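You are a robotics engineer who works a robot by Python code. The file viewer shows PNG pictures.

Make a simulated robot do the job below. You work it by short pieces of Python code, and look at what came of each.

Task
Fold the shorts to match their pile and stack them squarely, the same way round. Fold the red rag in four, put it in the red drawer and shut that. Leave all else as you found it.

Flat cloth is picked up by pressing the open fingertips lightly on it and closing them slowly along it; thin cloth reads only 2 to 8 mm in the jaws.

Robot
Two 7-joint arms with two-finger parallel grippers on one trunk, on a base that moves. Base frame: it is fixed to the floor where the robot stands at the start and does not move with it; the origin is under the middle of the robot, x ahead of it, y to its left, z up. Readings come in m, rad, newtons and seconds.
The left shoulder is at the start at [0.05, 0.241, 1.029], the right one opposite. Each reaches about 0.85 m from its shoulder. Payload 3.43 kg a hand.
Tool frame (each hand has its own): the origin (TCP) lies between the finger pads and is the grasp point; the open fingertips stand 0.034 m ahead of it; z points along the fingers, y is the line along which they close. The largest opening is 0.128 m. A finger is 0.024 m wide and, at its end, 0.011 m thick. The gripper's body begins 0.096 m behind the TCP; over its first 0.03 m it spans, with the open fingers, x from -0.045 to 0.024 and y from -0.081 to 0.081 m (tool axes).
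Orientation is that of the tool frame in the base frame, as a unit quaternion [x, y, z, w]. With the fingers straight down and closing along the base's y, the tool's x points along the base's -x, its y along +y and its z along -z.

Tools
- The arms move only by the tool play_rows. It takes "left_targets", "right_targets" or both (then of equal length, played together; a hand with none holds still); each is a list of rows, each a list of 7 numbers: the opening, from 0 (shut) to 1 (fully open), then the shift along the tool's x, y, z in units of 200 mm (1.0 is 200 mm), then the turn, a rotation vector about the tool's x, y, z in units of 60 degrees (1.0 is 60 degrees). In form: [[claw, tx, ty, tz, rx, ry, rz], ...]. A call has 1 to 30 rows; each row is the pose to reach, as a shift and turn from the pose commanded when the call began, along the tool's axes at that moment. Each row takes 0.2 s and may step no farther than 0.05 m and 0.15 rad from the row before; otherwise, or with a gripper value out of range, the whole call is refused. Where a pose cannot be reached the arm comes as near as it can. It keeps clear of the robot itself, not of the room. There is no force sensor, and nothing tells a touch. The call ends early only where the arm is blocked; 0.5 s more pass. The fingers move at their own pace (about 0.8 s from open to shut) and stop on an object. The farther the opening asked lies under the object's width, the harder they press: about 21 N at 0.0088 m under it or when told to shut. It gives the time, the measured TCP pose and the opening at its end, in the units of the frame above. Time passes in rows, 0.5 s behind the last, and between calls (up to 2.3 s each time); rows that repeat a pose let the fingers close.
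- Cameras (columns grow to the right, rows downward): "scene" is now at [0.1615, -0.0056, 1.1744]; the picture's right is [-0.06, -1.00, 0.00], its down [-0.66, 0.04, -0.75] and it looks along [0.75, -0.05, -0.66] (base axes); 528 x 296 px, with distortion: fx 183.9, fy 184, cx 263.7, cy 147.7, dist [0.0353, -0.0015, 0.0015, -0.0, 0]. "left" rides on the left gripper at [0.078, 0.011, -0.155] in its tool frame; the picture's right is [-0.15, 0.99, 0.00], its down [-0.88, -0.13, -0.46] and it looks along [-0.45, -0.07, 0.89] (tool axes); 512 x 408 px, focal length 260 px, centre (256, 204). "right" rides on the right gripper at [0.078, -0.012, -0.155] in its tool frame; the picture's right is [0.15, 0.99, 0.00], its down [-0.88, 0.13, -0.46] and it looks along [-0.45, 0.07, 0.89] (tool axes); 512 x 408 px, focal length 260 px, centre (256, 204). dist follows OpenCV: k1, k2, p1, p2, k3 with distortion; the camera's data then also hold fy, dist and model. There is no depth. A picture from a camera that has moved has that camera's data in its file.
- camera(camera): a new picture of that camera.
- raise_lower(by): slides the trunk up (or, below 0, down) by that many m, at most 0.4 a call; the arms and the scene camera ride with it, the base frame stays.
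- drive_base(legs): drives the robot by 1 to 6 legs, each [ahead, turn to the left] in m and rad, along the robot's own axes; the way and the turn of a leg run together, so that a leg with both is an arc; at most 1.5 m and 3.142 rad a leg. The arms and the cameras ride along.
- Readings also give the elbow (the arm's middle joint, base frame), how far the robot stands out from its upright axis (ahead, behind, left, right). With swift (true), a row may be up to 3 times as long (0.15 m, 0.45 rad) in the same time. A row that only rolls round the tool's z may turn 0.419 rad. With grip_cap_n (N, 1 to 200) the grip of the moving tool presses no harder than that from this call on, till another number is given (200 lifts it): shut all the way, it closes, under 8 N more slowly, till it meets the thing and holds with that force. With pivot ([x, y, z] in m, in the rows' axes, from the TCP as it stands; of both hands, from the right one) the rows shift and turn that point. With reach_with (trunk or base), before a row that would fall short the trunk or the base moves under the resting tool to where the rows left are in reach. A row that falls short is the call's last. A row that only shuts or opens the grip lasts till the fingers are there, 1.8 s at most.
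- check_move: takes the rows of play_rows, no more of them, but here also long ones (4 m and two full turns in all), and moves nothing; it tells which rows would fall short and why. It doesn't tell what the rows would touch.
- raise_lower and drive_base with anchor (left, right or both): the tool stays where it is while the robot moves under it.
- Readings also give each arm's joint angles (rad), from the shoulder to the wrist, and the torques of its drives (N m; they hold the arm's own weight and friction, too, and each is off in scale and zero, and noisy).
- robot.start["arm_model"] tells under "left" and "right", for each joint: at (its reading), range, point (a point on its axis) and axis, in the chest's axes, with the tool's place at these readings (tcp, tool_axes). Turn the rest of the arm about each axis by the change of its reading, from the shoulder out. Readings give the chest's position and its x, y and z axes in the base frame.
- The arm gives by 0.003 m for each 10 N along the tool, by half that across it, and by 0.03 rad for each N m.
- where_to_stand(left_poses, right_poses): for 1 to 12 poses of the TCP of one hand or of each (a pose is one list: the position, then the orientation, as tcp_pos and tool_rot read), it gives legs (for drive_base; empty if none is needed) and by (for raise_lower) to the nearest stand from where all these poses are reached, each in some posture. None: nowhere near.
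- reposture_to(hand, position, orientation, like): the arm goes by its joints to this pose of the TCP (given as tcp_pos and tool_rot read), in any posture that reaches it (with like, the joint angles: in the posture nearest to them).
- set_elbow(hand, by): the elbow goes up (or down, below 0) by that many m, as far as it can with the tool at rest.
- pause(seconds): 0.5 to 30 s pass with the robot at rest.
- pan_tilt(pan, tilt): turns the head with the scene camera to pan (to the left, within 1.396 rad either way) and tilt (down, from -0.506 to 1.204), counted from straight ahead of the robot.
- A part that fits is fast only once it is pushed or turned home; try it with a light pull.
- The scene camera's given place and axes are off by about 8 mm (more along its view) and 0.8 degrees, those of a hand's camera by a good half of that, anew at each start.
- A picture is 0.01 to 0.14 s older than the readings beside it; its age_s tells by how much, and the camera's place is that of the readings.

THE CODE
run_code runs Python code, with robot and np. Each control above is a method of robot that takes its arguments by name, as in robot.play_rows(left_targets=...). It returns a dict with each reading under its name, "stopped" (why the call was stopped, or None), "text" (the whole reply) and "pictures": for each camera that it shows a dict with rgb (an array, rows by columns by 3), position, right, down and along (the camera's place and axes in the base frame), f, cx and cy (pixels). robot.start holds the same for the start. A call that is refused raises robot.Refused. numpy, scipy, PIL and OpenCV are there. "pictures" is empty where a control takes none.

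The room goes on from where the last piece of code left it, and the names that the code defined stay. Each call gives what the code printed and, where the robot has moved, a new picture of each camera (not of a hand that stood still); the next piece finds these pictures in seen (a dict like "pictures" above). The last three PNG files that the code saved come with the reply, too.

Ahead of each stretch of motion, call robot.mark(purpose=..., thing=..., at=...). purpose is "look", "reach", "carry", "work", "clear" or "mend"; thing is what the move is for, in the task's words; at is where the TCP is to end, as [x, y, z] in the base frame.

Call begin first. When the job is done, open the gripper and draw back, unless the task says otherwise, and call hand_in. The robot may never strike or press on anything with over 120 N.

Request:
begin()

```text
The code runs in /workdir/runs/start0.
clock: 0.0
left_tcp_pos: [0.4692, 0.1965, 0.9315]
left_tool_rot: [0.0, 1.0, -0.001, 0.001]
left_opening: 0.1281
left_joint angles: [1.965, 0.705, -1.674, 1.649, -1.26, 1.698, -2.192]
left_joint torques: [12.55, -1.76, 5.36, -0.99, 0.08, -0.02, 0.04]
left_elbow: [0.281, 0.427, 1.123]
right_tcp_pos: [0.4115, -0.1569, 0.9766]
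right_tool_rot: [0.0, 1.0, 0.0, 0.0]
right_opening: 0.1281
right_joint angles: [1.738, 0.62, -1.182, 1.784, -1.312, 2.011, -1.894]
right_joint torques: [13.12, -0.24, 5.75, -1.97, -0.04, 0.18, 0.08]
right_elbow: [0.308, -0.406, 1.08]
trunk travel left (down, up): [-0.2, 0.201]
robot x, y, heading: [-0.0042, -0.0005, -0.001]
stands out: [0.52, 0.28, 0.49, 0.48]
chest position: [-0.0, 0.0, 1.0288]
chest axes: [[1.0, 0.0, 0.0], [0.0, 1.0, 0.0], [0.0, 0.0, 1.0]]
head pan, tilt: [-0.061, 0.728]
at 0 s; pictures: scene, right, left
```

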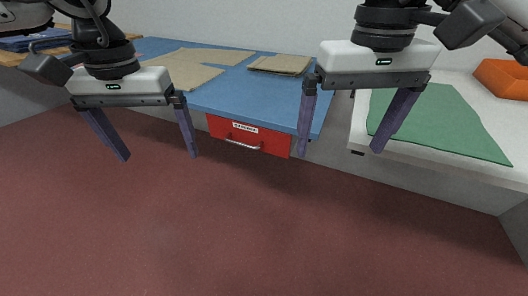

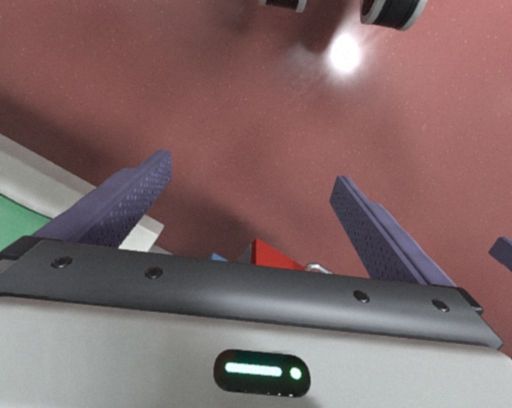

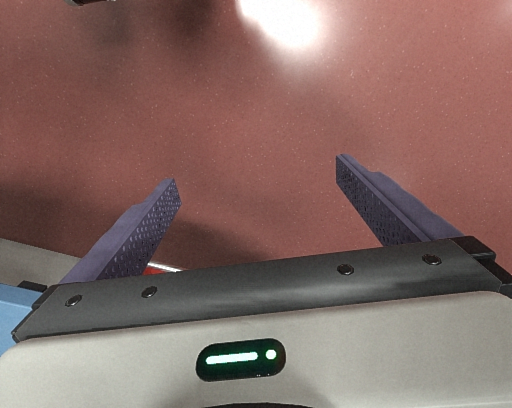

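```python
import pprint, cv2
from PIL import Image
s=robot.start
for k,v in s.items():
    if k not in('pictures','text'): print(k, v)
for k,p in s['pictures'].items():
    print(k,{a:b for a,b in p.items() if a!='rgb'})
def up(p,name,k=3,box=None):
    a=p['rgb']
    if box: a=a[box[1]:box[3],box[0]:box[2]]
    Image.fromarray(a).resize((a.shape[1]*k,a.shape[0]*k),Image.LANCZOS).save(name)
up(s['pictures']['scene'],'s.png')
```

```text
stopped None
clock 0.0
left_tcp_pos [0.4692, 0.1965, 0.9315]
left_tool_rot [0.0, 1.0, -0.001, 0.001]
left_opening 0.1281
left_joint angles [1.965, 0.705, -1.674, 1.649, -1.26, 1.698, -2.192]
left_joint torques [12.55, -1.76, 5.36, -0.99, 0.08, -0.02, 0.04]
left_elbow [0.281, 0.427, 1.123]
right_tcp_pos [0.4115, -0.1569, 0.9766]
right_tool_rot [0.0, 1.0, 0.0, 0.0]
right_opening 0.1281
right_joint angles [1.738, 0.62, -1.182, 1.784, -1.312, 2.011, -1.894]
right_joint torques [13.12, -0.24, 5.75, -1.97, -0.04, 0.18, 0.08]
right_elbow [0.308, -0.406, 1.08]
trunk travel left (down, up) [-0.2, 0.201]
robot x, y, heading [-0.0042, -0.0005, -0.001]
stands out [0.52, 0.28, 0.49, 0.48]
chest position [-0.0, 0.0, 1.0288]
chest axes [[1.0, 0.0, 0.0], [0.0, 1.0, 0.0], [0.0, 0.0, 1.0]]
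head pan, tilt [-0.061, 0.728]
arm_model {'left': {'at': [1.96594, 0.70511, -1.67395, 1.64951, -1.25943, 1.6989, -2.19161], 'range': [[-1.15192, 2.96706], [-0.40143, 2.56563], [-2.56563, 2.56563], [0.03491, 2.51327], [-2.86234, 2.86234], [-2.00713, 2.00713], [-3.00197, 3.00197]], 'point': [[0.05, 0.1767, 0.0], [0.05, 0.2411, 0.0], [0.1154, 0.3014, 0.0273], [0.2806, 0.4269, 0.0939], [0.351, 0.3613, 0.1124], [0.4688, 0.1968, 0.1389], [0.4689, 0.1968, 0.0839]], 'axis': [[0.0, -1.0, 0.0], [-0.3849, 0.0, 0.9229], [-0.7028, -0.6481, -0.2931], [0.3212, 0.0785, -0.9437], [-0.5774, 0.8061, -0.1295], [0.8129, 0.5824, 0.0005], [-0.0015, 0.0012, 1.0]], 'slides': [False, False, False, False, False, False, False], 'tcp': [0.4692, 0.1965, -0.0971], 'tool_axes': [[-1.0, -0.0008, -0.0015], [-0.0008, 1.0, -0.0012], [0.0015, -0.0012, -1.0]]}, 'right': {'at': [1.73922, 0.62012, -1.18106, 1.78373, -1.31196, 2.01044, -1.89281], 'range': [[-1.15192, 2.96706], [-0.40143, 2.56563], [-2.56563, 2.56563], [0.03491, 2.51327], [-2.86234, 2.86234], [-2.00713, 2.00713], [-3.00197, 3.00197]], 'point': [[0.05, -0.1768, 0.0], [0.05, -0.2412, 0.0], [0.1246, -0.2952, 0.0127], [0.308, -0.4063, 0.0516], [0.3532, -0.332, 0.097], [0.4115, -0.1569, 0.1838], [0.4115, -0.1569, 0.1288]], 'axis': [[0.0, -1.0, 0.0], [0.1676, 0.0, -0.9859], [0.8023, -0.5812, 0.1364], [-0.3728, -0.3092, 0.8749], [0.2862, 0.8586, 0.4254], [-0.9487, 0.3162, 0.0002], [-0.0002, -0.0001, -1.0]], 'slides': [False, False, False, False, False, False, False], 'tcp': [0.4115, -0.1569, -0.0522], 'tool_axes': [[-1.0, -0.0003, 0.0002], [-0.0003, 1.0, -0.0001], [-0.0002, -0.0001, -1.0]]}}
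scene {'position': array([ 0.1615, -0.0056,  1.1744]), 'right': array([-0.0615, -0.9981,  0.    ]), 'down': array([-0.6634,  0.0409, -0.7472]), 'along': array([ 0.7457, -0.0459, -0.6647]), 'f': 183.9, 'cx': 263.7, 'cy': 147.7, 'fy': 184.0, 'dist': array([ 0.0353, -0.0015,  0.0015, -0.    ,  0.    ]), 'model': 'radial', 'age_s': 0.038}
right {'position': array([ 0.3331, -0.168 ,  1.1324]), 'right': array([-1.469e-01,  9.892e-01,  7.000e-04]), 'down': array([0.8803, 0.1305, 0.4562]), 'along': array([ 0.4511,  0.0676, -0.8899]), 'f': 260.1, 'cx': 256.0, 'cy': 204.0, 'age_s': 0.022}
left {'position': array([0.3922, 0.2082, 1.0884]), 'right': array([ 0.1453,  0.9893, -0.    ]), 'down': array([ 0.8798, -0.1293,  0.4574]), 'along': array([ 0.4525, -0.0665, -0.8893]), 'f': 260.1, 'cx': 256.0, 'cy': 204.0, 'age_s': 0.032}
at 0 s; pictures: s.png
```

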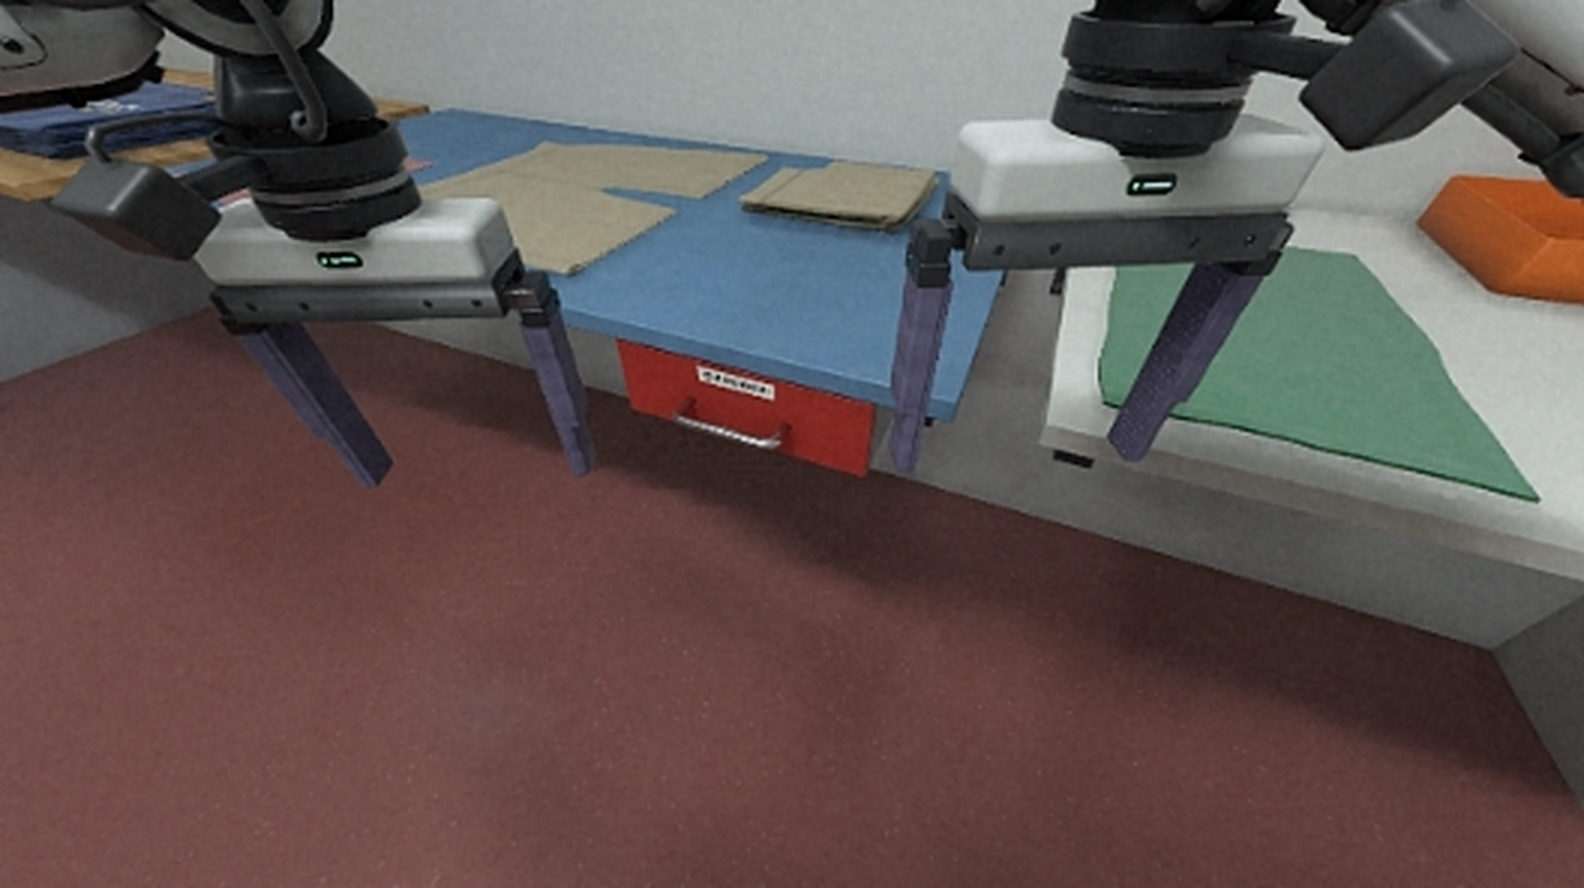

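```python
from scipy.spatial.transform import Rotation as Rot, Slerp
def Kof(p): return np.array([[p['f'],0,p['cx']],[0,p.get('fy',p['f']),p['cy']],[0,0,1.]])
def Rof(p): return np.array([p['right'],p['down'],p['along']]).T
def ray(p,u,v):
    d=p.get('dist'); d=np.zeros(5) if d is None else np.array(d,float)
    x=cv2.undistortPoints(np.array([[[u,v]]],float),Kof(p),d)[0,0]
    r=Rof(p)@np.array([x[0],x[1],1]); return r/np.linalg.norm(r)
def onz(p,u,v,z):
    r=ray(p,u,v); o=np.array(p['position']); return o+r*(z-o[2])/r[2]
def proj(p,P):
    P=np.atleast_2d(P); c=(P-np.array(p['position']))@Rof(p)
    x=c[:,0]/c[:,2]; y=c[:,1]/c[:,2]
    d=p.get('dist')
    if d is not None:
        r2=x*x+y*y; k=1+d[0]*r2+d[1]*r2**2+d[4]*r2**3
        x,y=x*k+2*d[2]*x*y+d[3]*(r2+2*x*x), y*k+d[2]*(r2+2*y*y)+2*d[3]*x*y
    out=np.stack([p['f']*x+p['cx'],p.get('fy',p['f'])*y+p['cy']],1)
    out[c[:,2]<=0.01]=-1000
    return out
def tri(obs):
    A=np.zeros((3,3));b=np.zeros(3)
    for p,u,v in obs:
        r=ray(p,u,v);M=np.eye(3)-np.outer(r,r);A+=M;b+=M@np.array(p['position'])
    X=np.linalg.solve(A,b)
    return X,[np.round(proj(p,X)[0]-[u,v],1) for p,u,v in obs]
p0=s['pictures']['scene']
for z in (0.7,0.75,0.8):
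    print(z)
    for n,(u,v) in dict(fr=(955,402),fl=(568,310),br=(948,172),bl=(447,109),wc=(1045,425),w2=(1584,555)).items():
        print(n,onz(p0,u/3,v/3,z).round(3))
for u,v in[(1492,648),(870,470),(350,318),(0,382),(210,312)]: print(onz(p0,u/3,v/3,0).round(3))
```

```text
0.7
fr [ 0.766 -0.274  0.7  ]
fl [1.07  0.332 0.7  ]
br [ 1.819 -0.553  0.7  ]
bl [2.678 1.146 0.7  ]
wc [ 0.709 -0.379  0.7  ]
w2 [ 0.478 -0.824  0.7  ]
0.75
fr [ 0.703 -0.246  0.75 ]
fl [0.974 0.296 0.75 ]
br [ 1.645 -0.495  0.75 ]
bl [2.412 1.025 0.75 ]
wc [ 0.652 -0.339  0.75 ]
w2 [ 0.445 -0.738  0.75 ]
0.8
fr [ 0.639 -0.217  0.8  ]
fl [0.878 0.261 0.8  ]
br [ 1.47  -0.437  0.8  ]
bl [2.147 0.903 0.8  ]
wc [ 0.594 -0.3    0.8  ]
w2 [ 0.411 -0.652  0.8  ]
[ 0.718 -1.572  0.   ]
[ 1.342 -0.318  0.   ]
[2.381 1.705 0.   ]
[1.969 2.606 0.   ]
[2.455 2.284 0.   ]
at 0 s; pictures: none, as the robot has not moved
```

```python
robot.mark(purpose="look",thing="the table with the shorts and the red rag",at=[0.469,0.197,1.11])
r=robot.raise_lower(by=0.18)
r=robot.pan_tilt(pan=0.2,tilt=0.65)
print(r['text'])
p1=robot.camera(camera='scene')['pictures']['scene']
up(p1,'s.png')
```

```text
clock: 4.1
left_tcp_pos: [0.4691, 0.1965, 1.1114]
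left_tool_rot: [0.0, 1.0, -0.001, 0.001]
left_opening: 0.1281
left_joint angles: [1.963, 0.705, -1.674, 1.651, -1.262, 1.696, -2.19]
left_joint torques: [12.27, -2.0, 5.1, -1.12, 0.11, -0.05, 0.07]
left_elbow: [0.281, 0.427, 1.303]
right_tcp_pos: [0.4112, -0.1569, 1.1564]
right_tool_rot: [0.0, 1.0, 0.0, 0.0]
right_opening: 0.1281
right_joint angles: [1.737, 0.621, -1.182, 1.787, -1.312, 2.009, -1.892]
right_joint torques: [13.19, 0.18, 5.71, -1.9, -0.02, 0.2, 0.08]
right_elbow: [0.308, -0.407, 1.261]
trunk travel left (down, up): [-0.38, 0.021]
robot x, y, heading: [-0.0042, -0.0005, -0.001]
stands out: [0.52, 0.28, 0.49, 0.48]
chest position: [-0.0, 0.0, 1.2096]
chest axes: [[1.0, 0.0, 0.0], [0.0, 1.0, 0.0], [0.0, 0.0, 1.0]]
head pan, tilt: [0.201, 0.649]
at 4 s; pictures: scene, right, left, s.png
```

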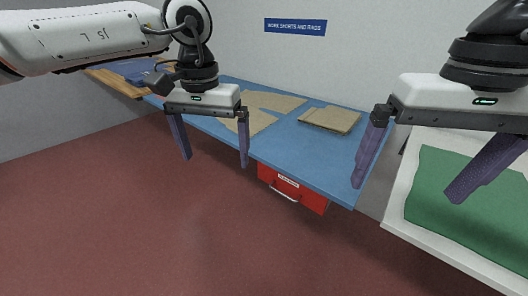

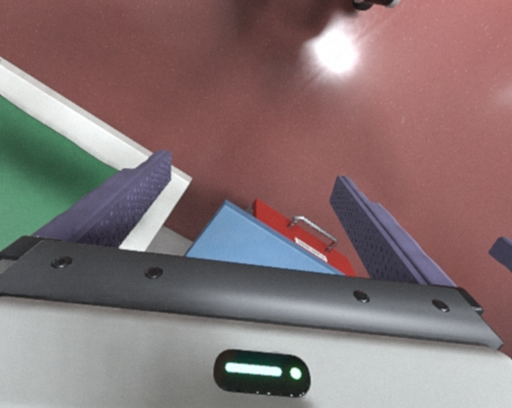

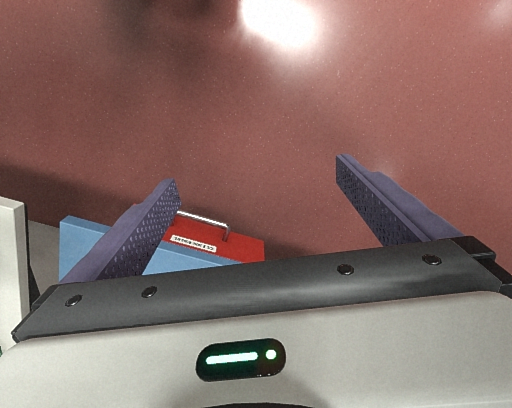

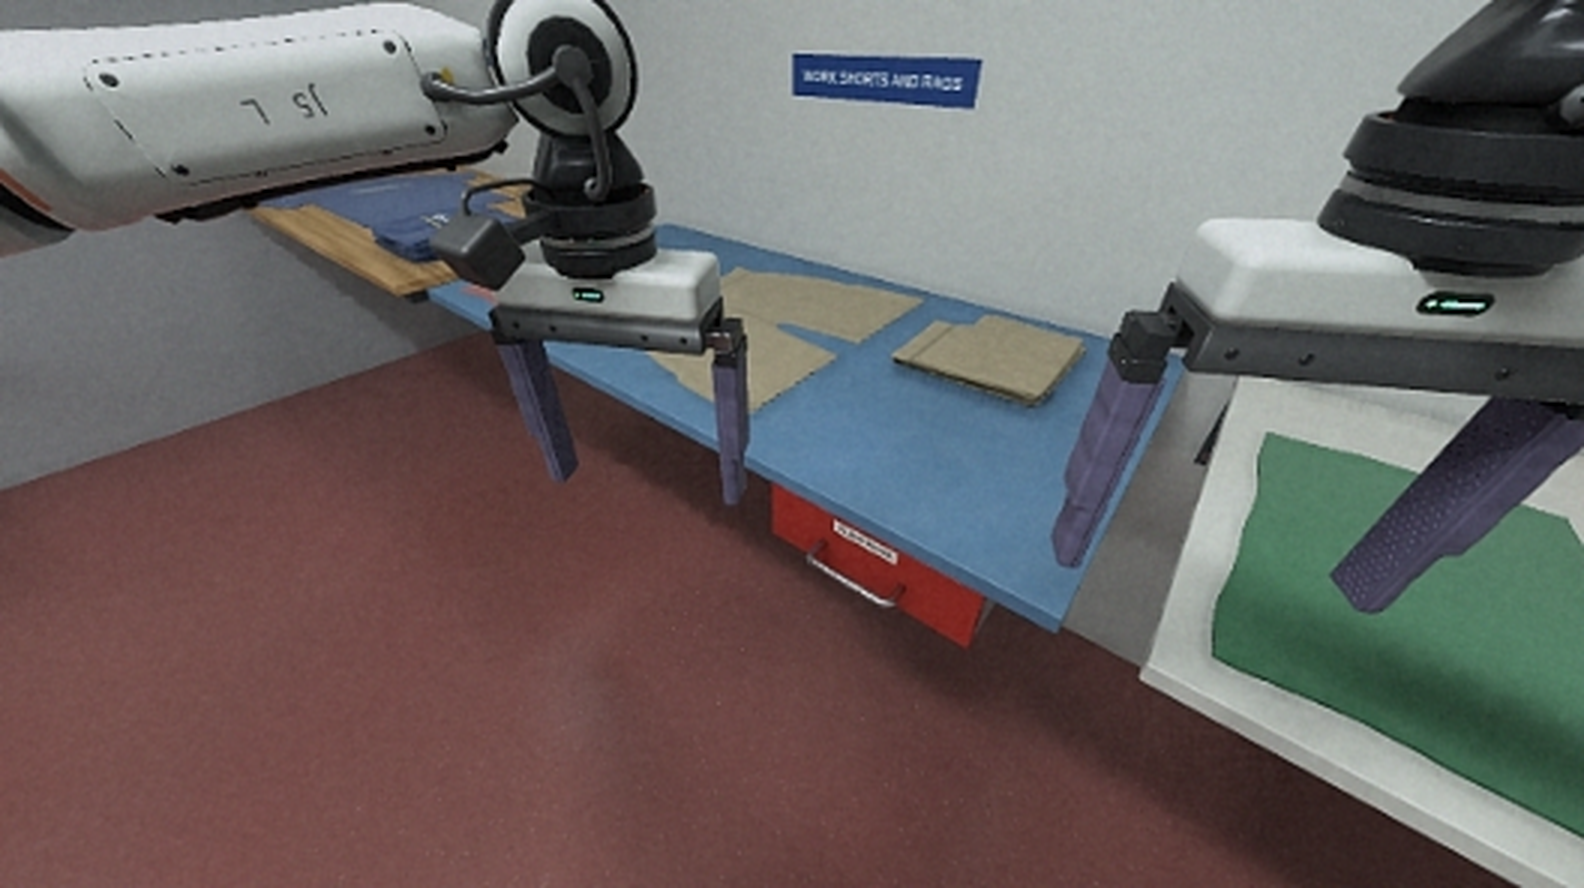

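```python
pr1=seen['right'];pl1=seen['left']
def t3(a,b,extra=[]):
    X,e=tri([(p0,a[0]/3-.33,a[1]/3-.33),(p1,b[0]/3-.33,b[1]/3-.33)]+extra);return X.round(3),e
print('corner',t3((955,402),(1059,617)))
print('corner',t3((955,402),(1059,617),[(pr1,225,203),(pl1,61,221)]))
print('drawer br',t3((866,474),(968,646),[(pr1,256,199)]))
print('drawer bl',t3((633,409),(773,532),[(pl1,264,239)]))
print('white',t3((1045,425),(1142,668),[(pr1,186,180)]))
print('hem far',t3((768,157),(923,300)))
print('hem far in',t3((704,197),(856,343)))
print('hem near in',t3((677,211),(837,357)))
print('hem near out',t3((572,273),(752,413)))
print('waist far',t3((546,143),(738,269)))
print('pile',t3((742,203),(893,356)))
print('pile',t3((897,224),(1035,398)))
print('pile',t3((937,171),(1085,342)))
```

```text
corner (array([ 0.588, -0.193,  0.841]), [array([-0.1,  0. ]), array([0.1, 0. ])])
corner (array([ 0.585, -0.193,  0.843]), [array([0.3, 0.1]), array([0.4, 0.5]), array([0.3, 3.4]), array([-0.1, -2.6])])
drawer br (array([ 0.625, -0.123,  0.707]), [array([0.2, 0.2]), array([ 0.1, -0.1]), array([0.3, 0.2])])
drawer bl (array([0.78 , 0.175, 0.702]), [array([ 0.5, -0.4]), array([ 0.4, -0.5]), array([ 1.1, -1.8])])
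white (array([ 0.544, -0.269,  0.84 ]), [array([0.9, 1.2]), array([1.8, 0.2]), array([3.1, 2.3])])
hem far (array([ 1.431, -0.033,  0.85 ]), [array([ 0., -0.]), array([-0.,  0.])])
hem far in (array([1.18 , 0.09 , 0.852]), [array([-0.9,  0.1]), array([ 0.8, -0. ])])
hem near in (array([1.108, 0.125, 0.854]), [array([ 0.2, -0. ]), array([-0.2,  0. ])])
hem near out (array([0.89 , 0.241, 0.851]), [array([ 1.3, -0.5]), array([-1.1,  0.3])])
waist far (array([1.518, 0.439, 0.859]), [array([ 0.1, -0. ]), array([-0.1,  0. ])])
pile (array([1.122, 0.019, 0.86 ]), [array([0., 0.]), array([-0., -0.])])
pile (array([ 1.031, -0.225,  0.853]), [array([ 0.2, -0. ]), array([-0.2, -0. ])])
pile (array([ 1.221, -0.334,  0.875]), [array([ 0.3, -0. ]), array([-0.3, -0. ])])
at 4 s; pictures: none, as the robot has not moved
```

```python
ZT=0.845
for p,pts in((p0,[(955,402),(568,310),(948,172),(447,109)]),(p1,[(1059,617),(750,457),(430,290),(665,225)])):
    print([onz(p,u/3-.33,v/3-.33,ZT).round(3).tolist() for u,v in pts])
# table frame: origin near-right corner, a = into the table, b = to the left along the edge
O=np.array([0.586,-0.193]); TH=np.radians(-26.6)
def T2W(a,b,z=None):
    xy=O+a*np.array([np.cos(TH),np.sin(TH)])+b*np.array([-np.sin(TH),np.cos(TH)])
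    return np.array([xy[0],xy[1],ZT if z is None else z])
def W2T(P):
    d=np.array(P[:2])-O
    return np.array([d@[np.cos(TH),np.sin(TH)],d@[-np.sin(TH),np.cos(TH)]]+list(P[2:3]))
def ortho(p,name,a0=-0.15,a1=0.85,b0=-0.2,b1=1.7,res=0.00125,z=None,grid=0.1,pts=[]):
    A=np.arange(a1,a0,-res);B=np.arange(b1,b0,-res)
    BB,AA=np.meshgrid(B,A)
    X=O[0]+AA*np.cos(TH)-BB*np.sin(TH);Y=O[1]+AA*np.sin(TH)+BB*np.cos(TH)
    P=np.stack([X.ravel(),Y.ravel(),np.full(X.size,ZT if z is None else z)],1)
    uv=proj(p,P).astype(np.float32).reshape(len(A),len(B),2)
    im=cv2.remap(p['rgb'],uv[...,0],uv[...,1],cv2.INTER_CUBIC)
    raw=im.copy()
    if grid:
        ov=im.copy()
        for a in np.arange(np.ceil(a0/grid)*grid,a1,grid):
            y=int(round((a1-a)/res));cv2.line(ov,(0,y),(im.shape[1],y),(255,255,0),1);cv2.putText(im,'%.2f'%a,(2,y-2),0,0.45,(255,255,0),1);cv2.putText(ov,'%.2f'%a,(2,y-2),0,0.45,(255,255,0),1)
        for b in np.arange(np.ceil(b0/grid)*grid,b1,grid):
            x=int(round((b1-b)/res));cv2.line(ov,(x,0),(x,im.shape[0]),(255,255,0),1);cv2.putText(im,'%.2f'%b,(x+2,12),0,0.45,(255,255,0),1);cv2.putText(ov,'%.2f'%b,(x+2,12),0,0.45,(255,255,0),1)
        im=cv2.addWeighted(im,0.7,ov,0.3,0)
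    for q in pts: cv2.circle(im,(int(round((b1-q[1])/res)),int(round((a1-q[0])/res))),3,(255,0,255),-1)
    if name: Image.fromarray(im).save(name)
    return raw
ortho(p0,'o0.png');ortho(p1,'o1.png');
```

```text
[[0.583, -0.191, 0.845], [0.795, 0.23, 0.845], [1.319, -0.385, 0.845], [1.92, 0.801, 0.845]]
[[0.585, -0.192, 0.845], [0.788, 0.211, 0.845], [1.258, 1.129, 0.845], [1.893, 0.789, 0.845]]
at 4 s; pictures: o0.png, o1.png
```

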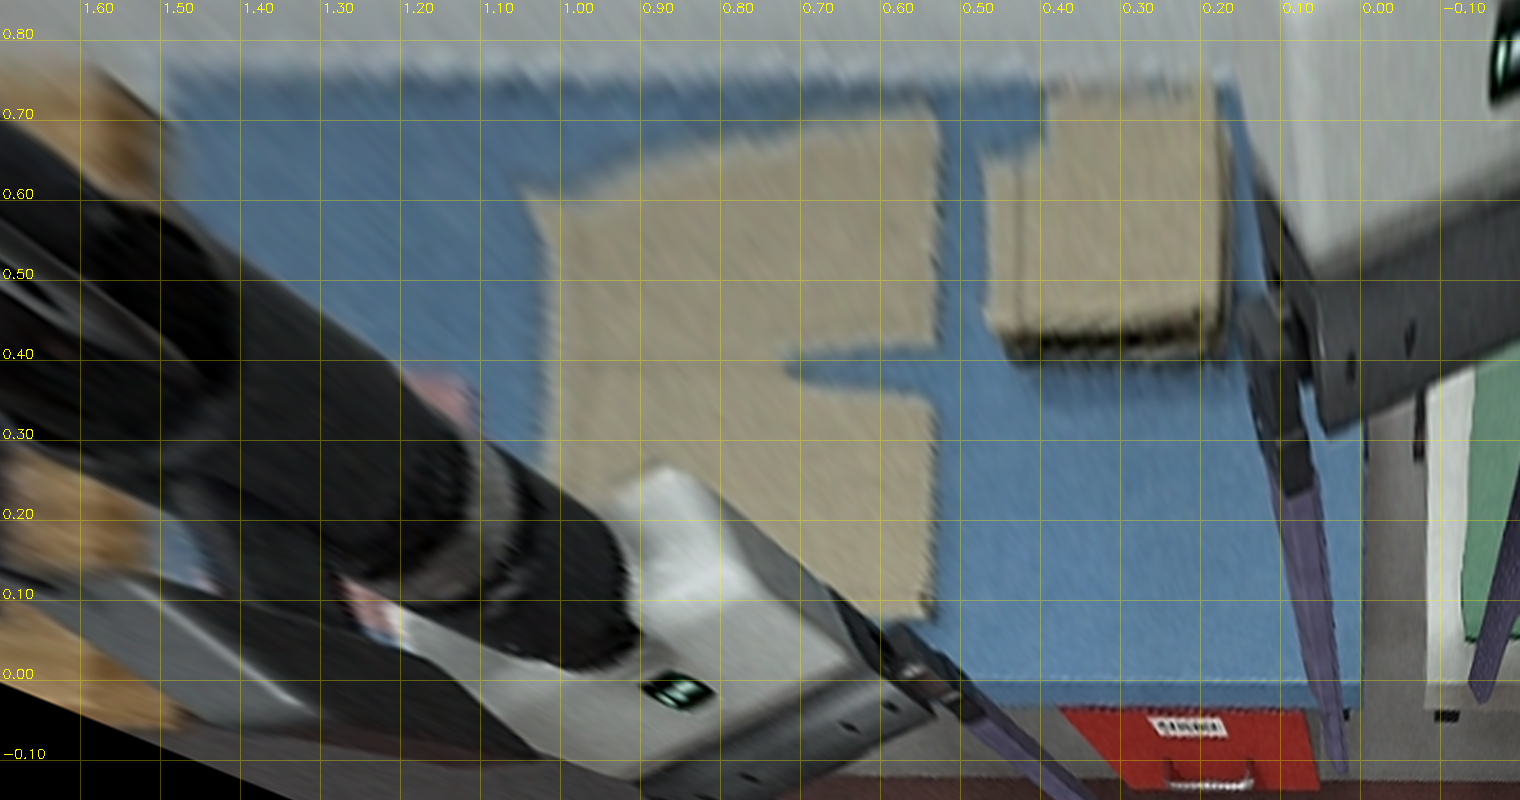

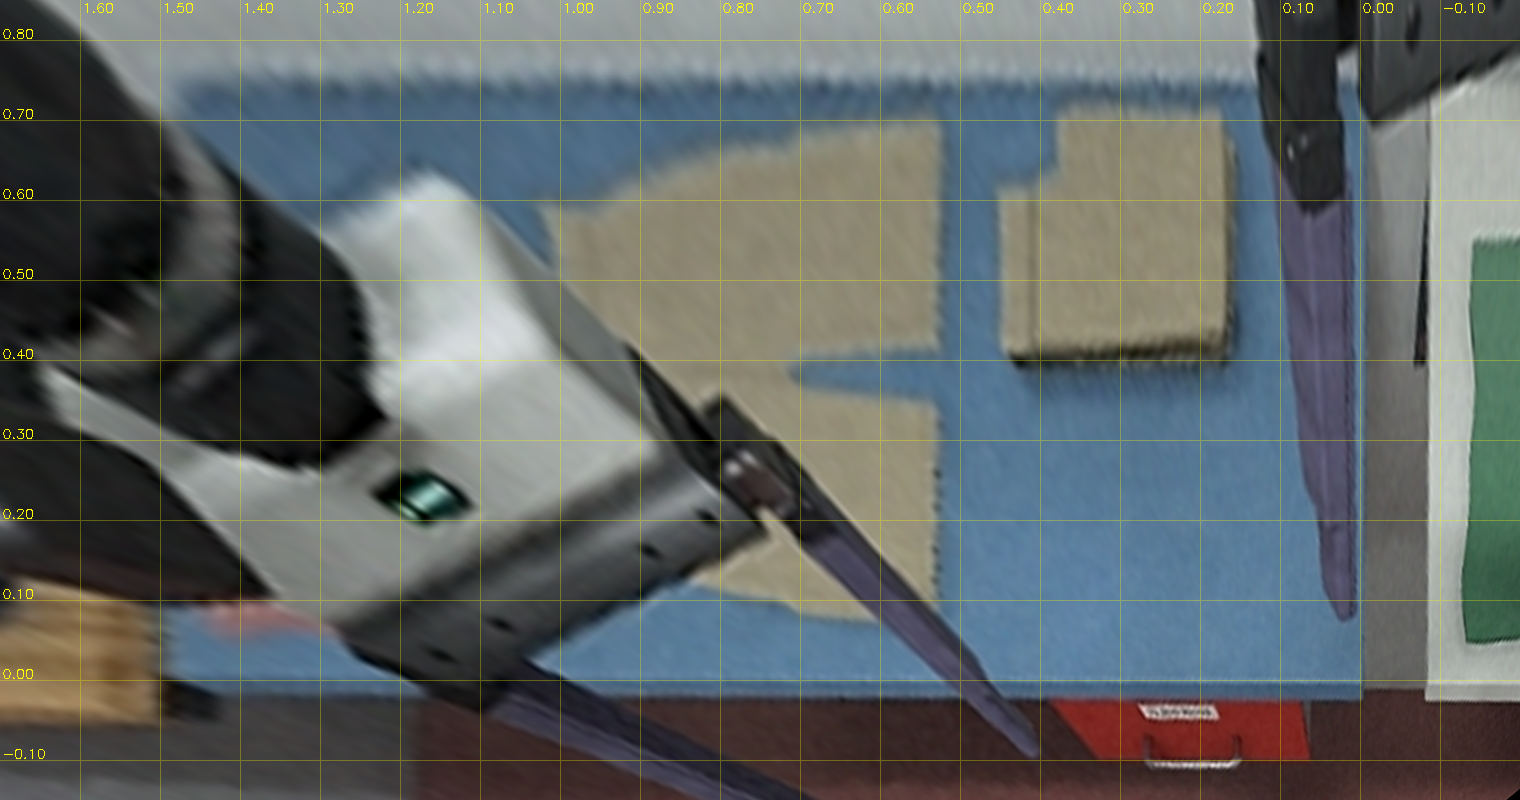

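```python
def wrap(a): return (a+np.pi)%(2*np.pi)-np.pi
last=r
def base(r=None):
    return np.array((r or last)['robot x, y, heading'])
g=T2W(-0.42,0.75); b=base(); d=g[:2]-b[:2]; h=np.arctan2(d[1],d[0])
legs=[[0,float(wrap(h-b[2]))],[float(np.linalg.norm(d)),0],[0,float(wrap(TH-h))]]
print(legs)
robot.mark(purpose="reach",thing="the shorts",at=T2W(0.05,0.95,1.11).round(3).tolist())
last=robot.drive_base(legs=legs)
last=robot.pan_tilt(pan=0,tilt=0.75)
print(last['text']); print(W2T(base()[:2]),np.degrees(base()[2]))
p2=robot.camera(camera='scene')['pictures']['scene']
up(p2,'s.png');ortho(p2,'o.png');
```

```text
[[0, 0.8812102732433482], [0.8641820828872734, 0], [0, -1.34446785427384]]
clock: 15.4
left_tcp_pos: [1.0527, 0.6534, 1.1117]
left_tool_rot: [0.219, 0.976, -0.001, 0.001]
left_opening: 0.1281
left_joint angles: [1.962, 0.705, -1.672, 1.649, -1.262, 1.698, -2.19]
left_joint torques: [12.23, -1.71, 5.0, -0.97, 0.05, -0.06, 0.05]
left_elbow: [0.981, 0.942, 1.303]
right_tcp_pos: [0.8494, 0.3589, 1.1565]
right_tool_rot: [0.219, 0.976, 0.0, 0.0]
right_opening: 0.1281
right_joint angles: [1.737, 0.62, -1.18, 1.785, -1.314, 2.009, -1.892]
right_joint torques: [13.34, 0.14, 5.71, -1.92, 0.0, 0.18, 0.03]
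right_elbow: [0.649, 0.178, 1.26]
trunk travel left (down, up): [-0.381, 0.02]
robot x, y, heading: [0.5458, 0.6783, -0.441]
stands out: [0.52, 0.28, 0.49, 0.48]
chest position: [0.5444, 0.6765, 1.2096]
chest axes: [[0.9039, -0.4277, 0.0], [0.4277, 0.9039, 0.0], [0.0, 0.0, 1.0]]
head pan, tilt: [0.002, 0.75]
[-0.42607749  0.76107667] -25.267438765269304
at 15 s; pictures: scene, right, left, s.png, o.png
```

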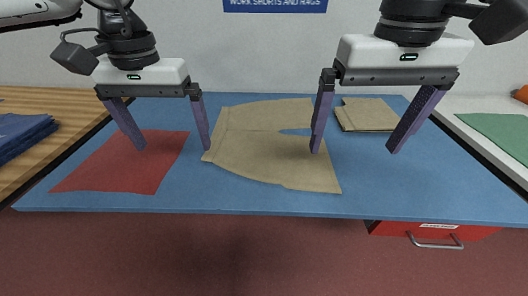

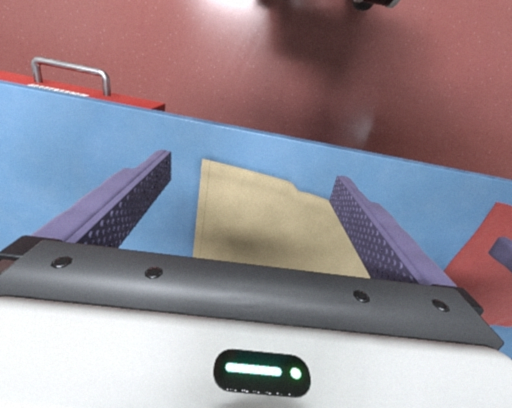

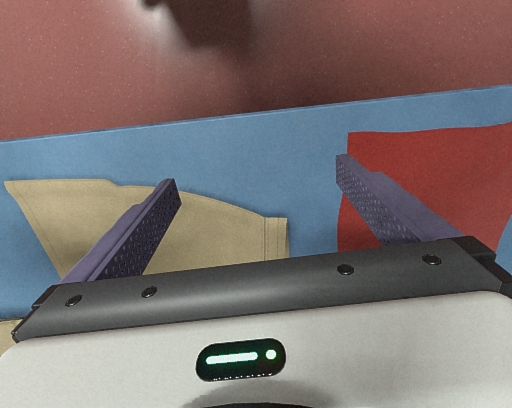

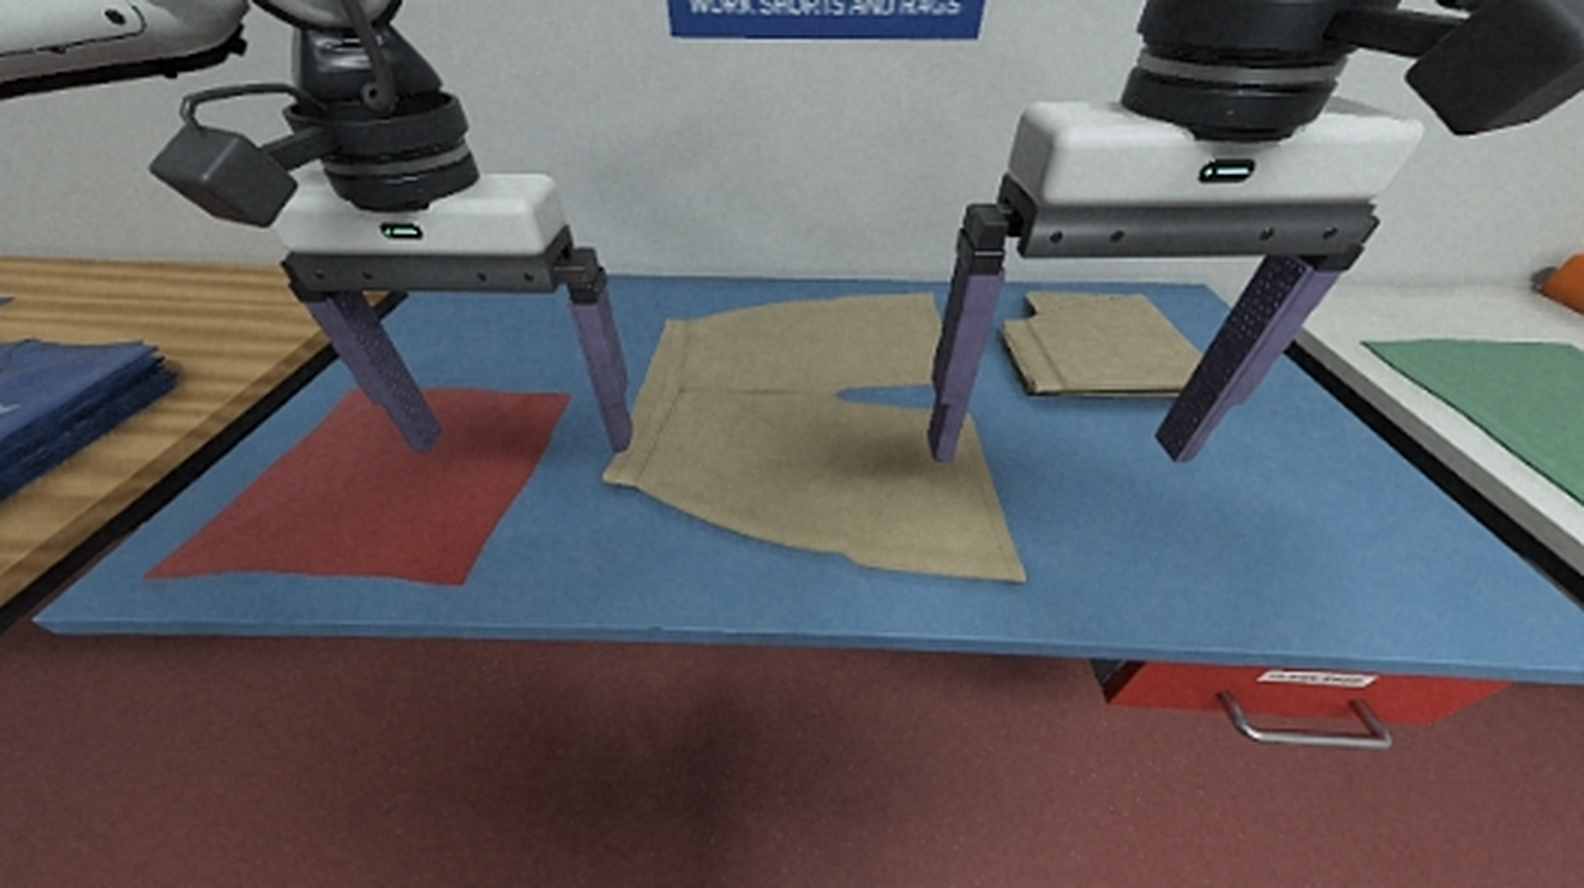

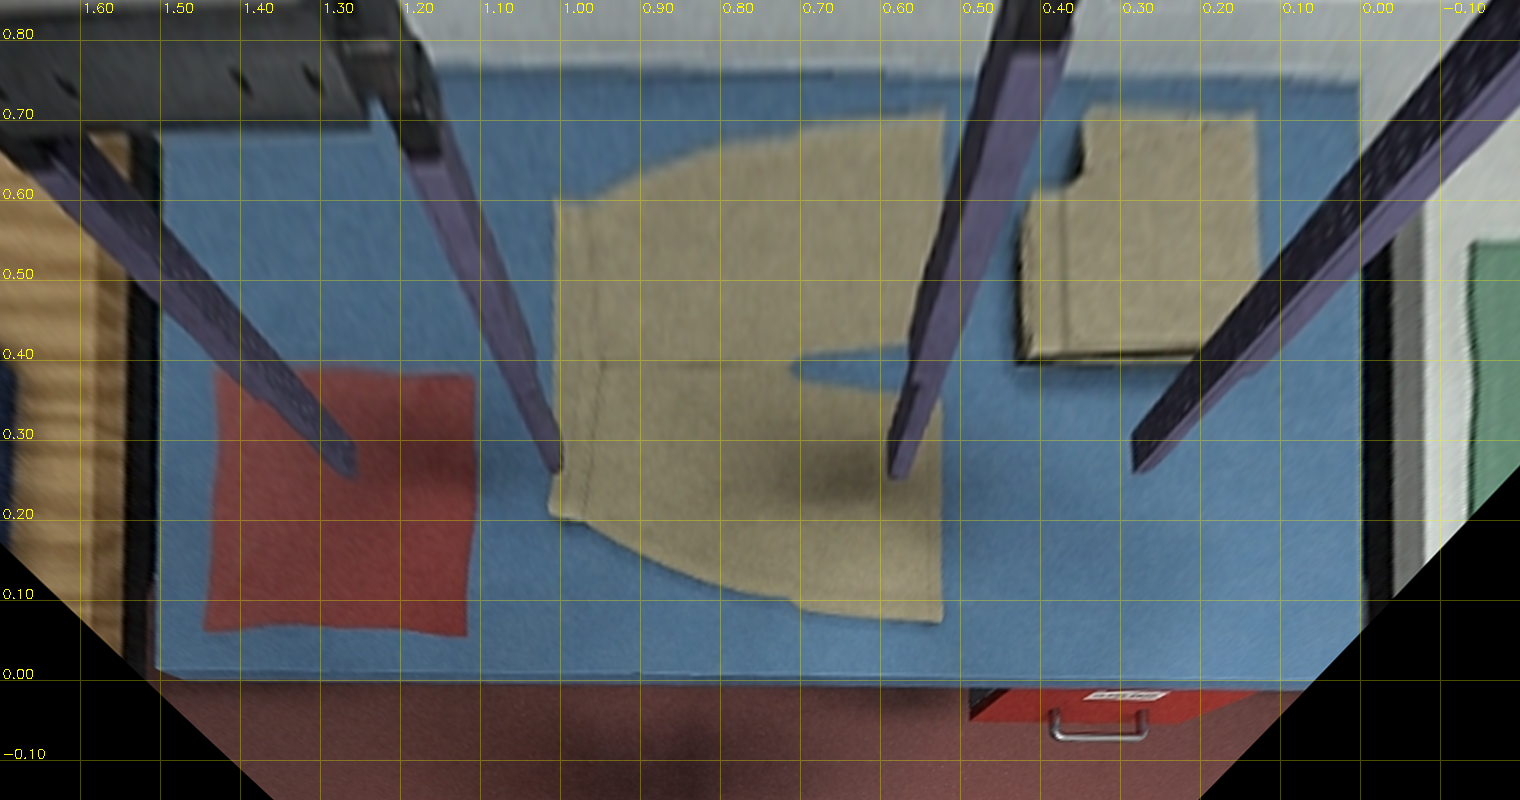

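```python
def avg(cam,n=8):
    ps=[robot.camera(camera=cam)['pictures'][cam] for _ in range(n)]
    p=dict(ps[-1]);p['rgb']=np.mean([q['rgb'].astype(float) for q in ps],0).round().astype(np.uint8);return p
p2=avg('scene',12);pr2=avg('right',4);pl2=avg('left',4)
up(p2,'s.png',12,(320,85,420,145))
def enh(a,lo=None,hi=None):
    a=a.astype(float);lo=np.percentile(a,2) if lo is None else lo;hi=np.percentile(a,99.5) if hi is None else hi
    return np.clip((a-lo)/(hi-lo)*255,0,255).astype(np.uint8)
q=dict(p2);q['rgb']=enh(p2['rgb'],70,170);up(q,'s2.png',12,(320,85,420,145))
up(pl2,'l.png',3)
```

```text
at 15 s; pictures: s.png, s2.png, l.png
```

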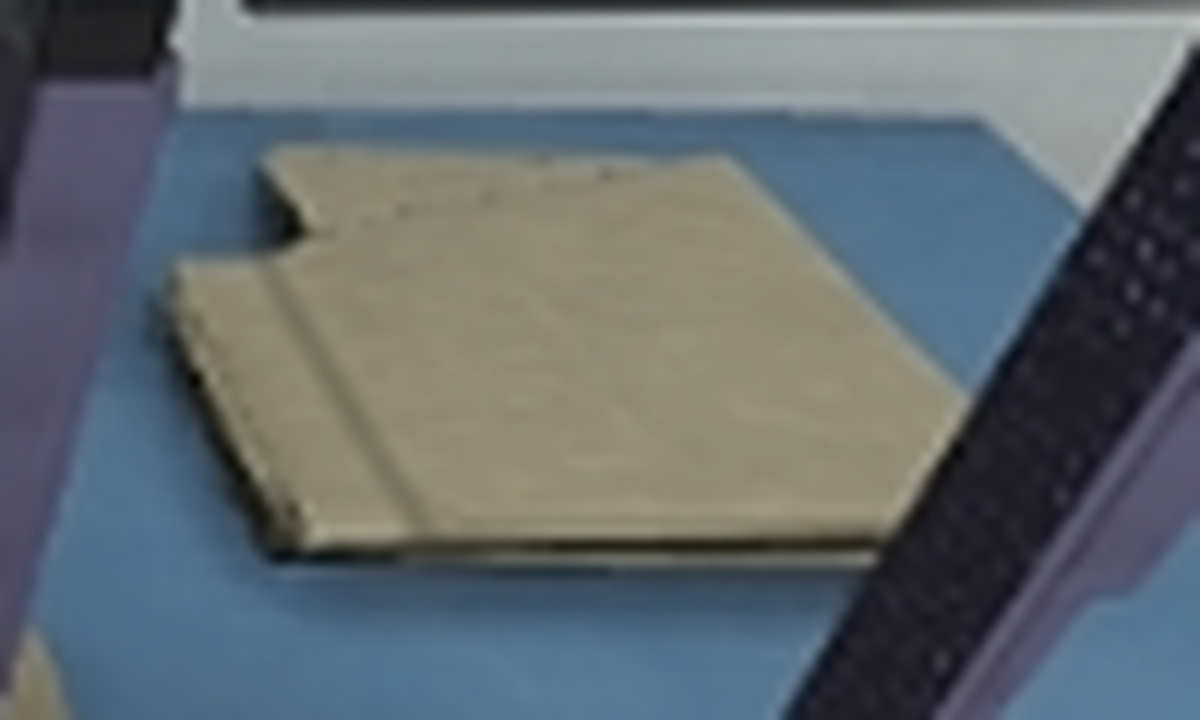

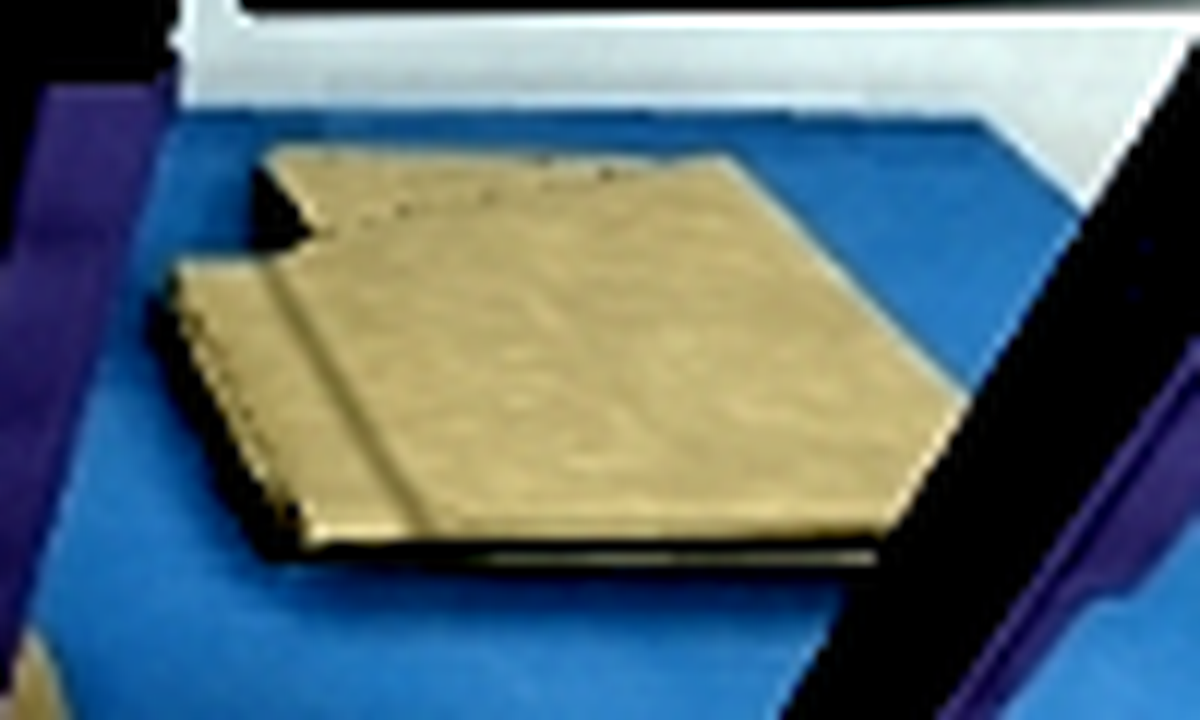

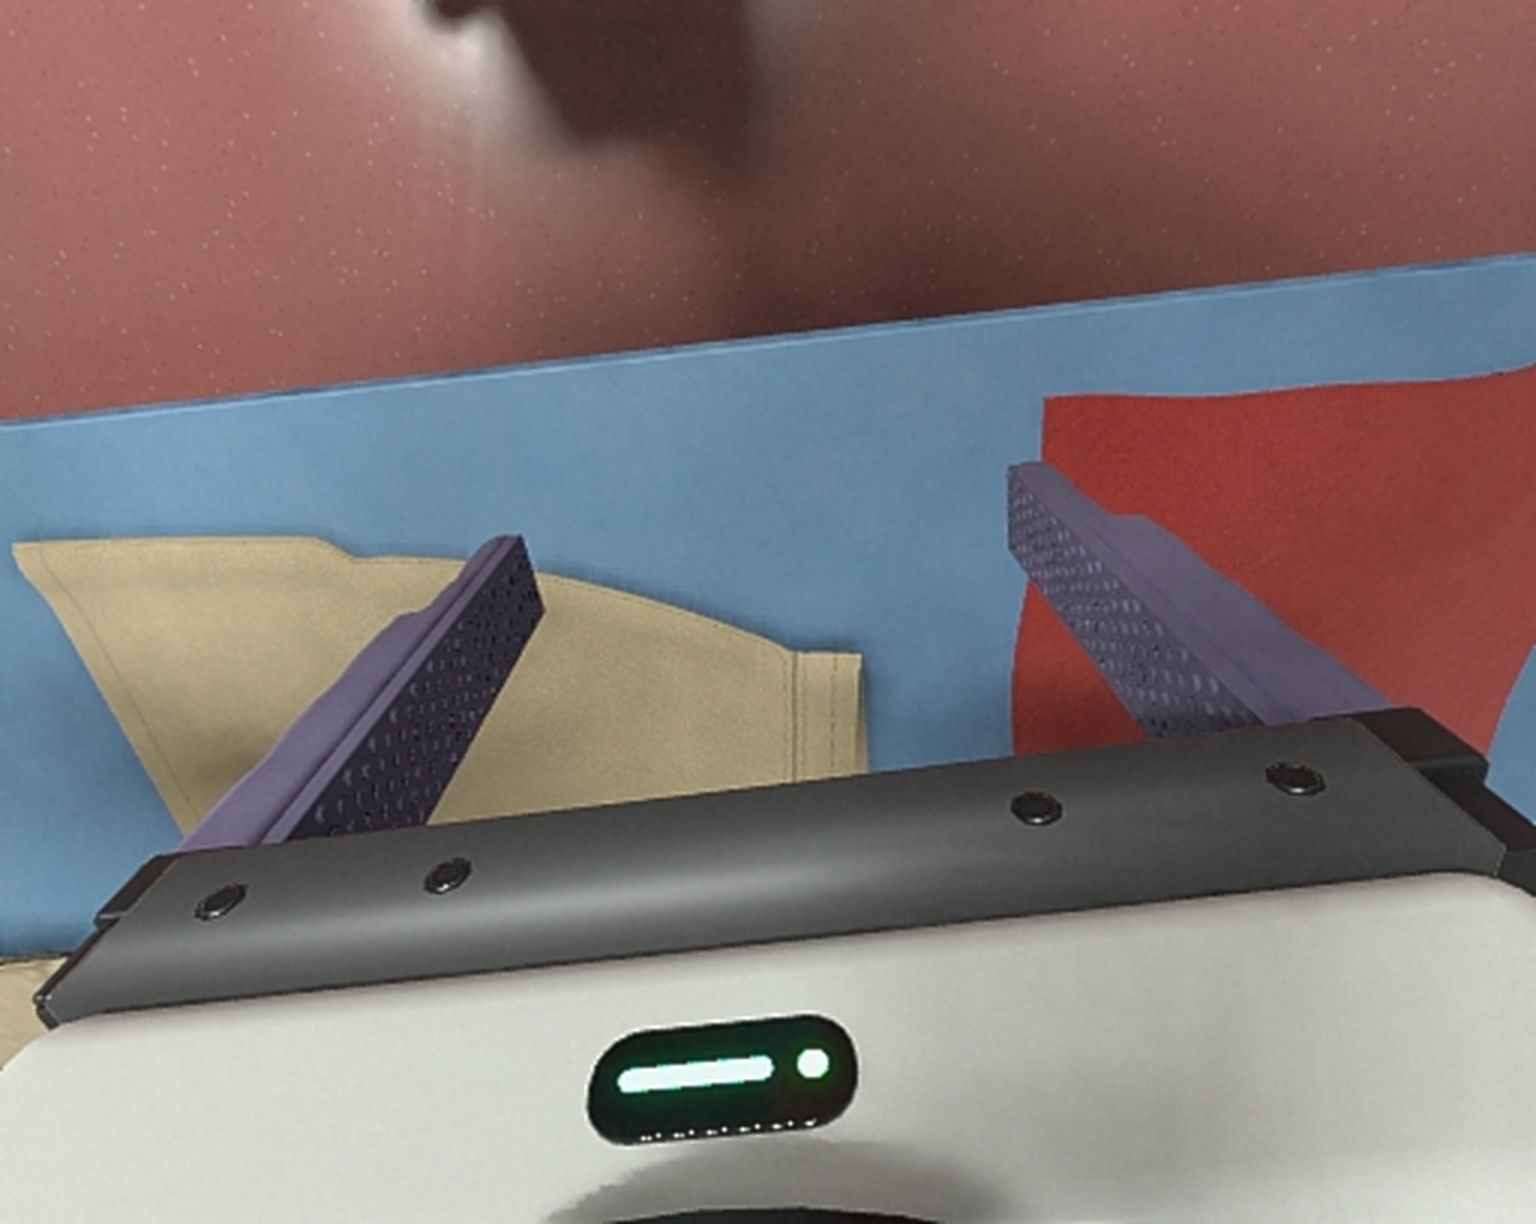

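```python
robot.mark(purpose="look",thing="the gap between the robot and the table",at=last['right_tcp_pos'])
last=robot.pan_tilt(pan=0,tilt=1.2)
p3=avg('scene',6);up(p3,'s.png');print({a:b for a,b in p3.items() if a!='rgb'})
ortho(p3,'o.png',a0=-0.6,a1=0.5);
```

```text
{'position': array([0.6618, 0.6211, 1.3189]), 'right': array([-0.4277, -0.9039,  0.    ]), 'down': array([-0.842 ,  0.3984, -0.3638]), 'along': array([ 0.3288, -0.1556, -0.9315]), 'f': 183.9, 'cx': 263.7, 'cy': 147.7, 'fy': 184.0, 'dist': array([ 0.0353, -0.0015,  0.0015, -0.    ,  0.    ]), 'model': 'radial', 'age_s': 0.031}
at 17 s; pictures: scene, s.png, o.png
```

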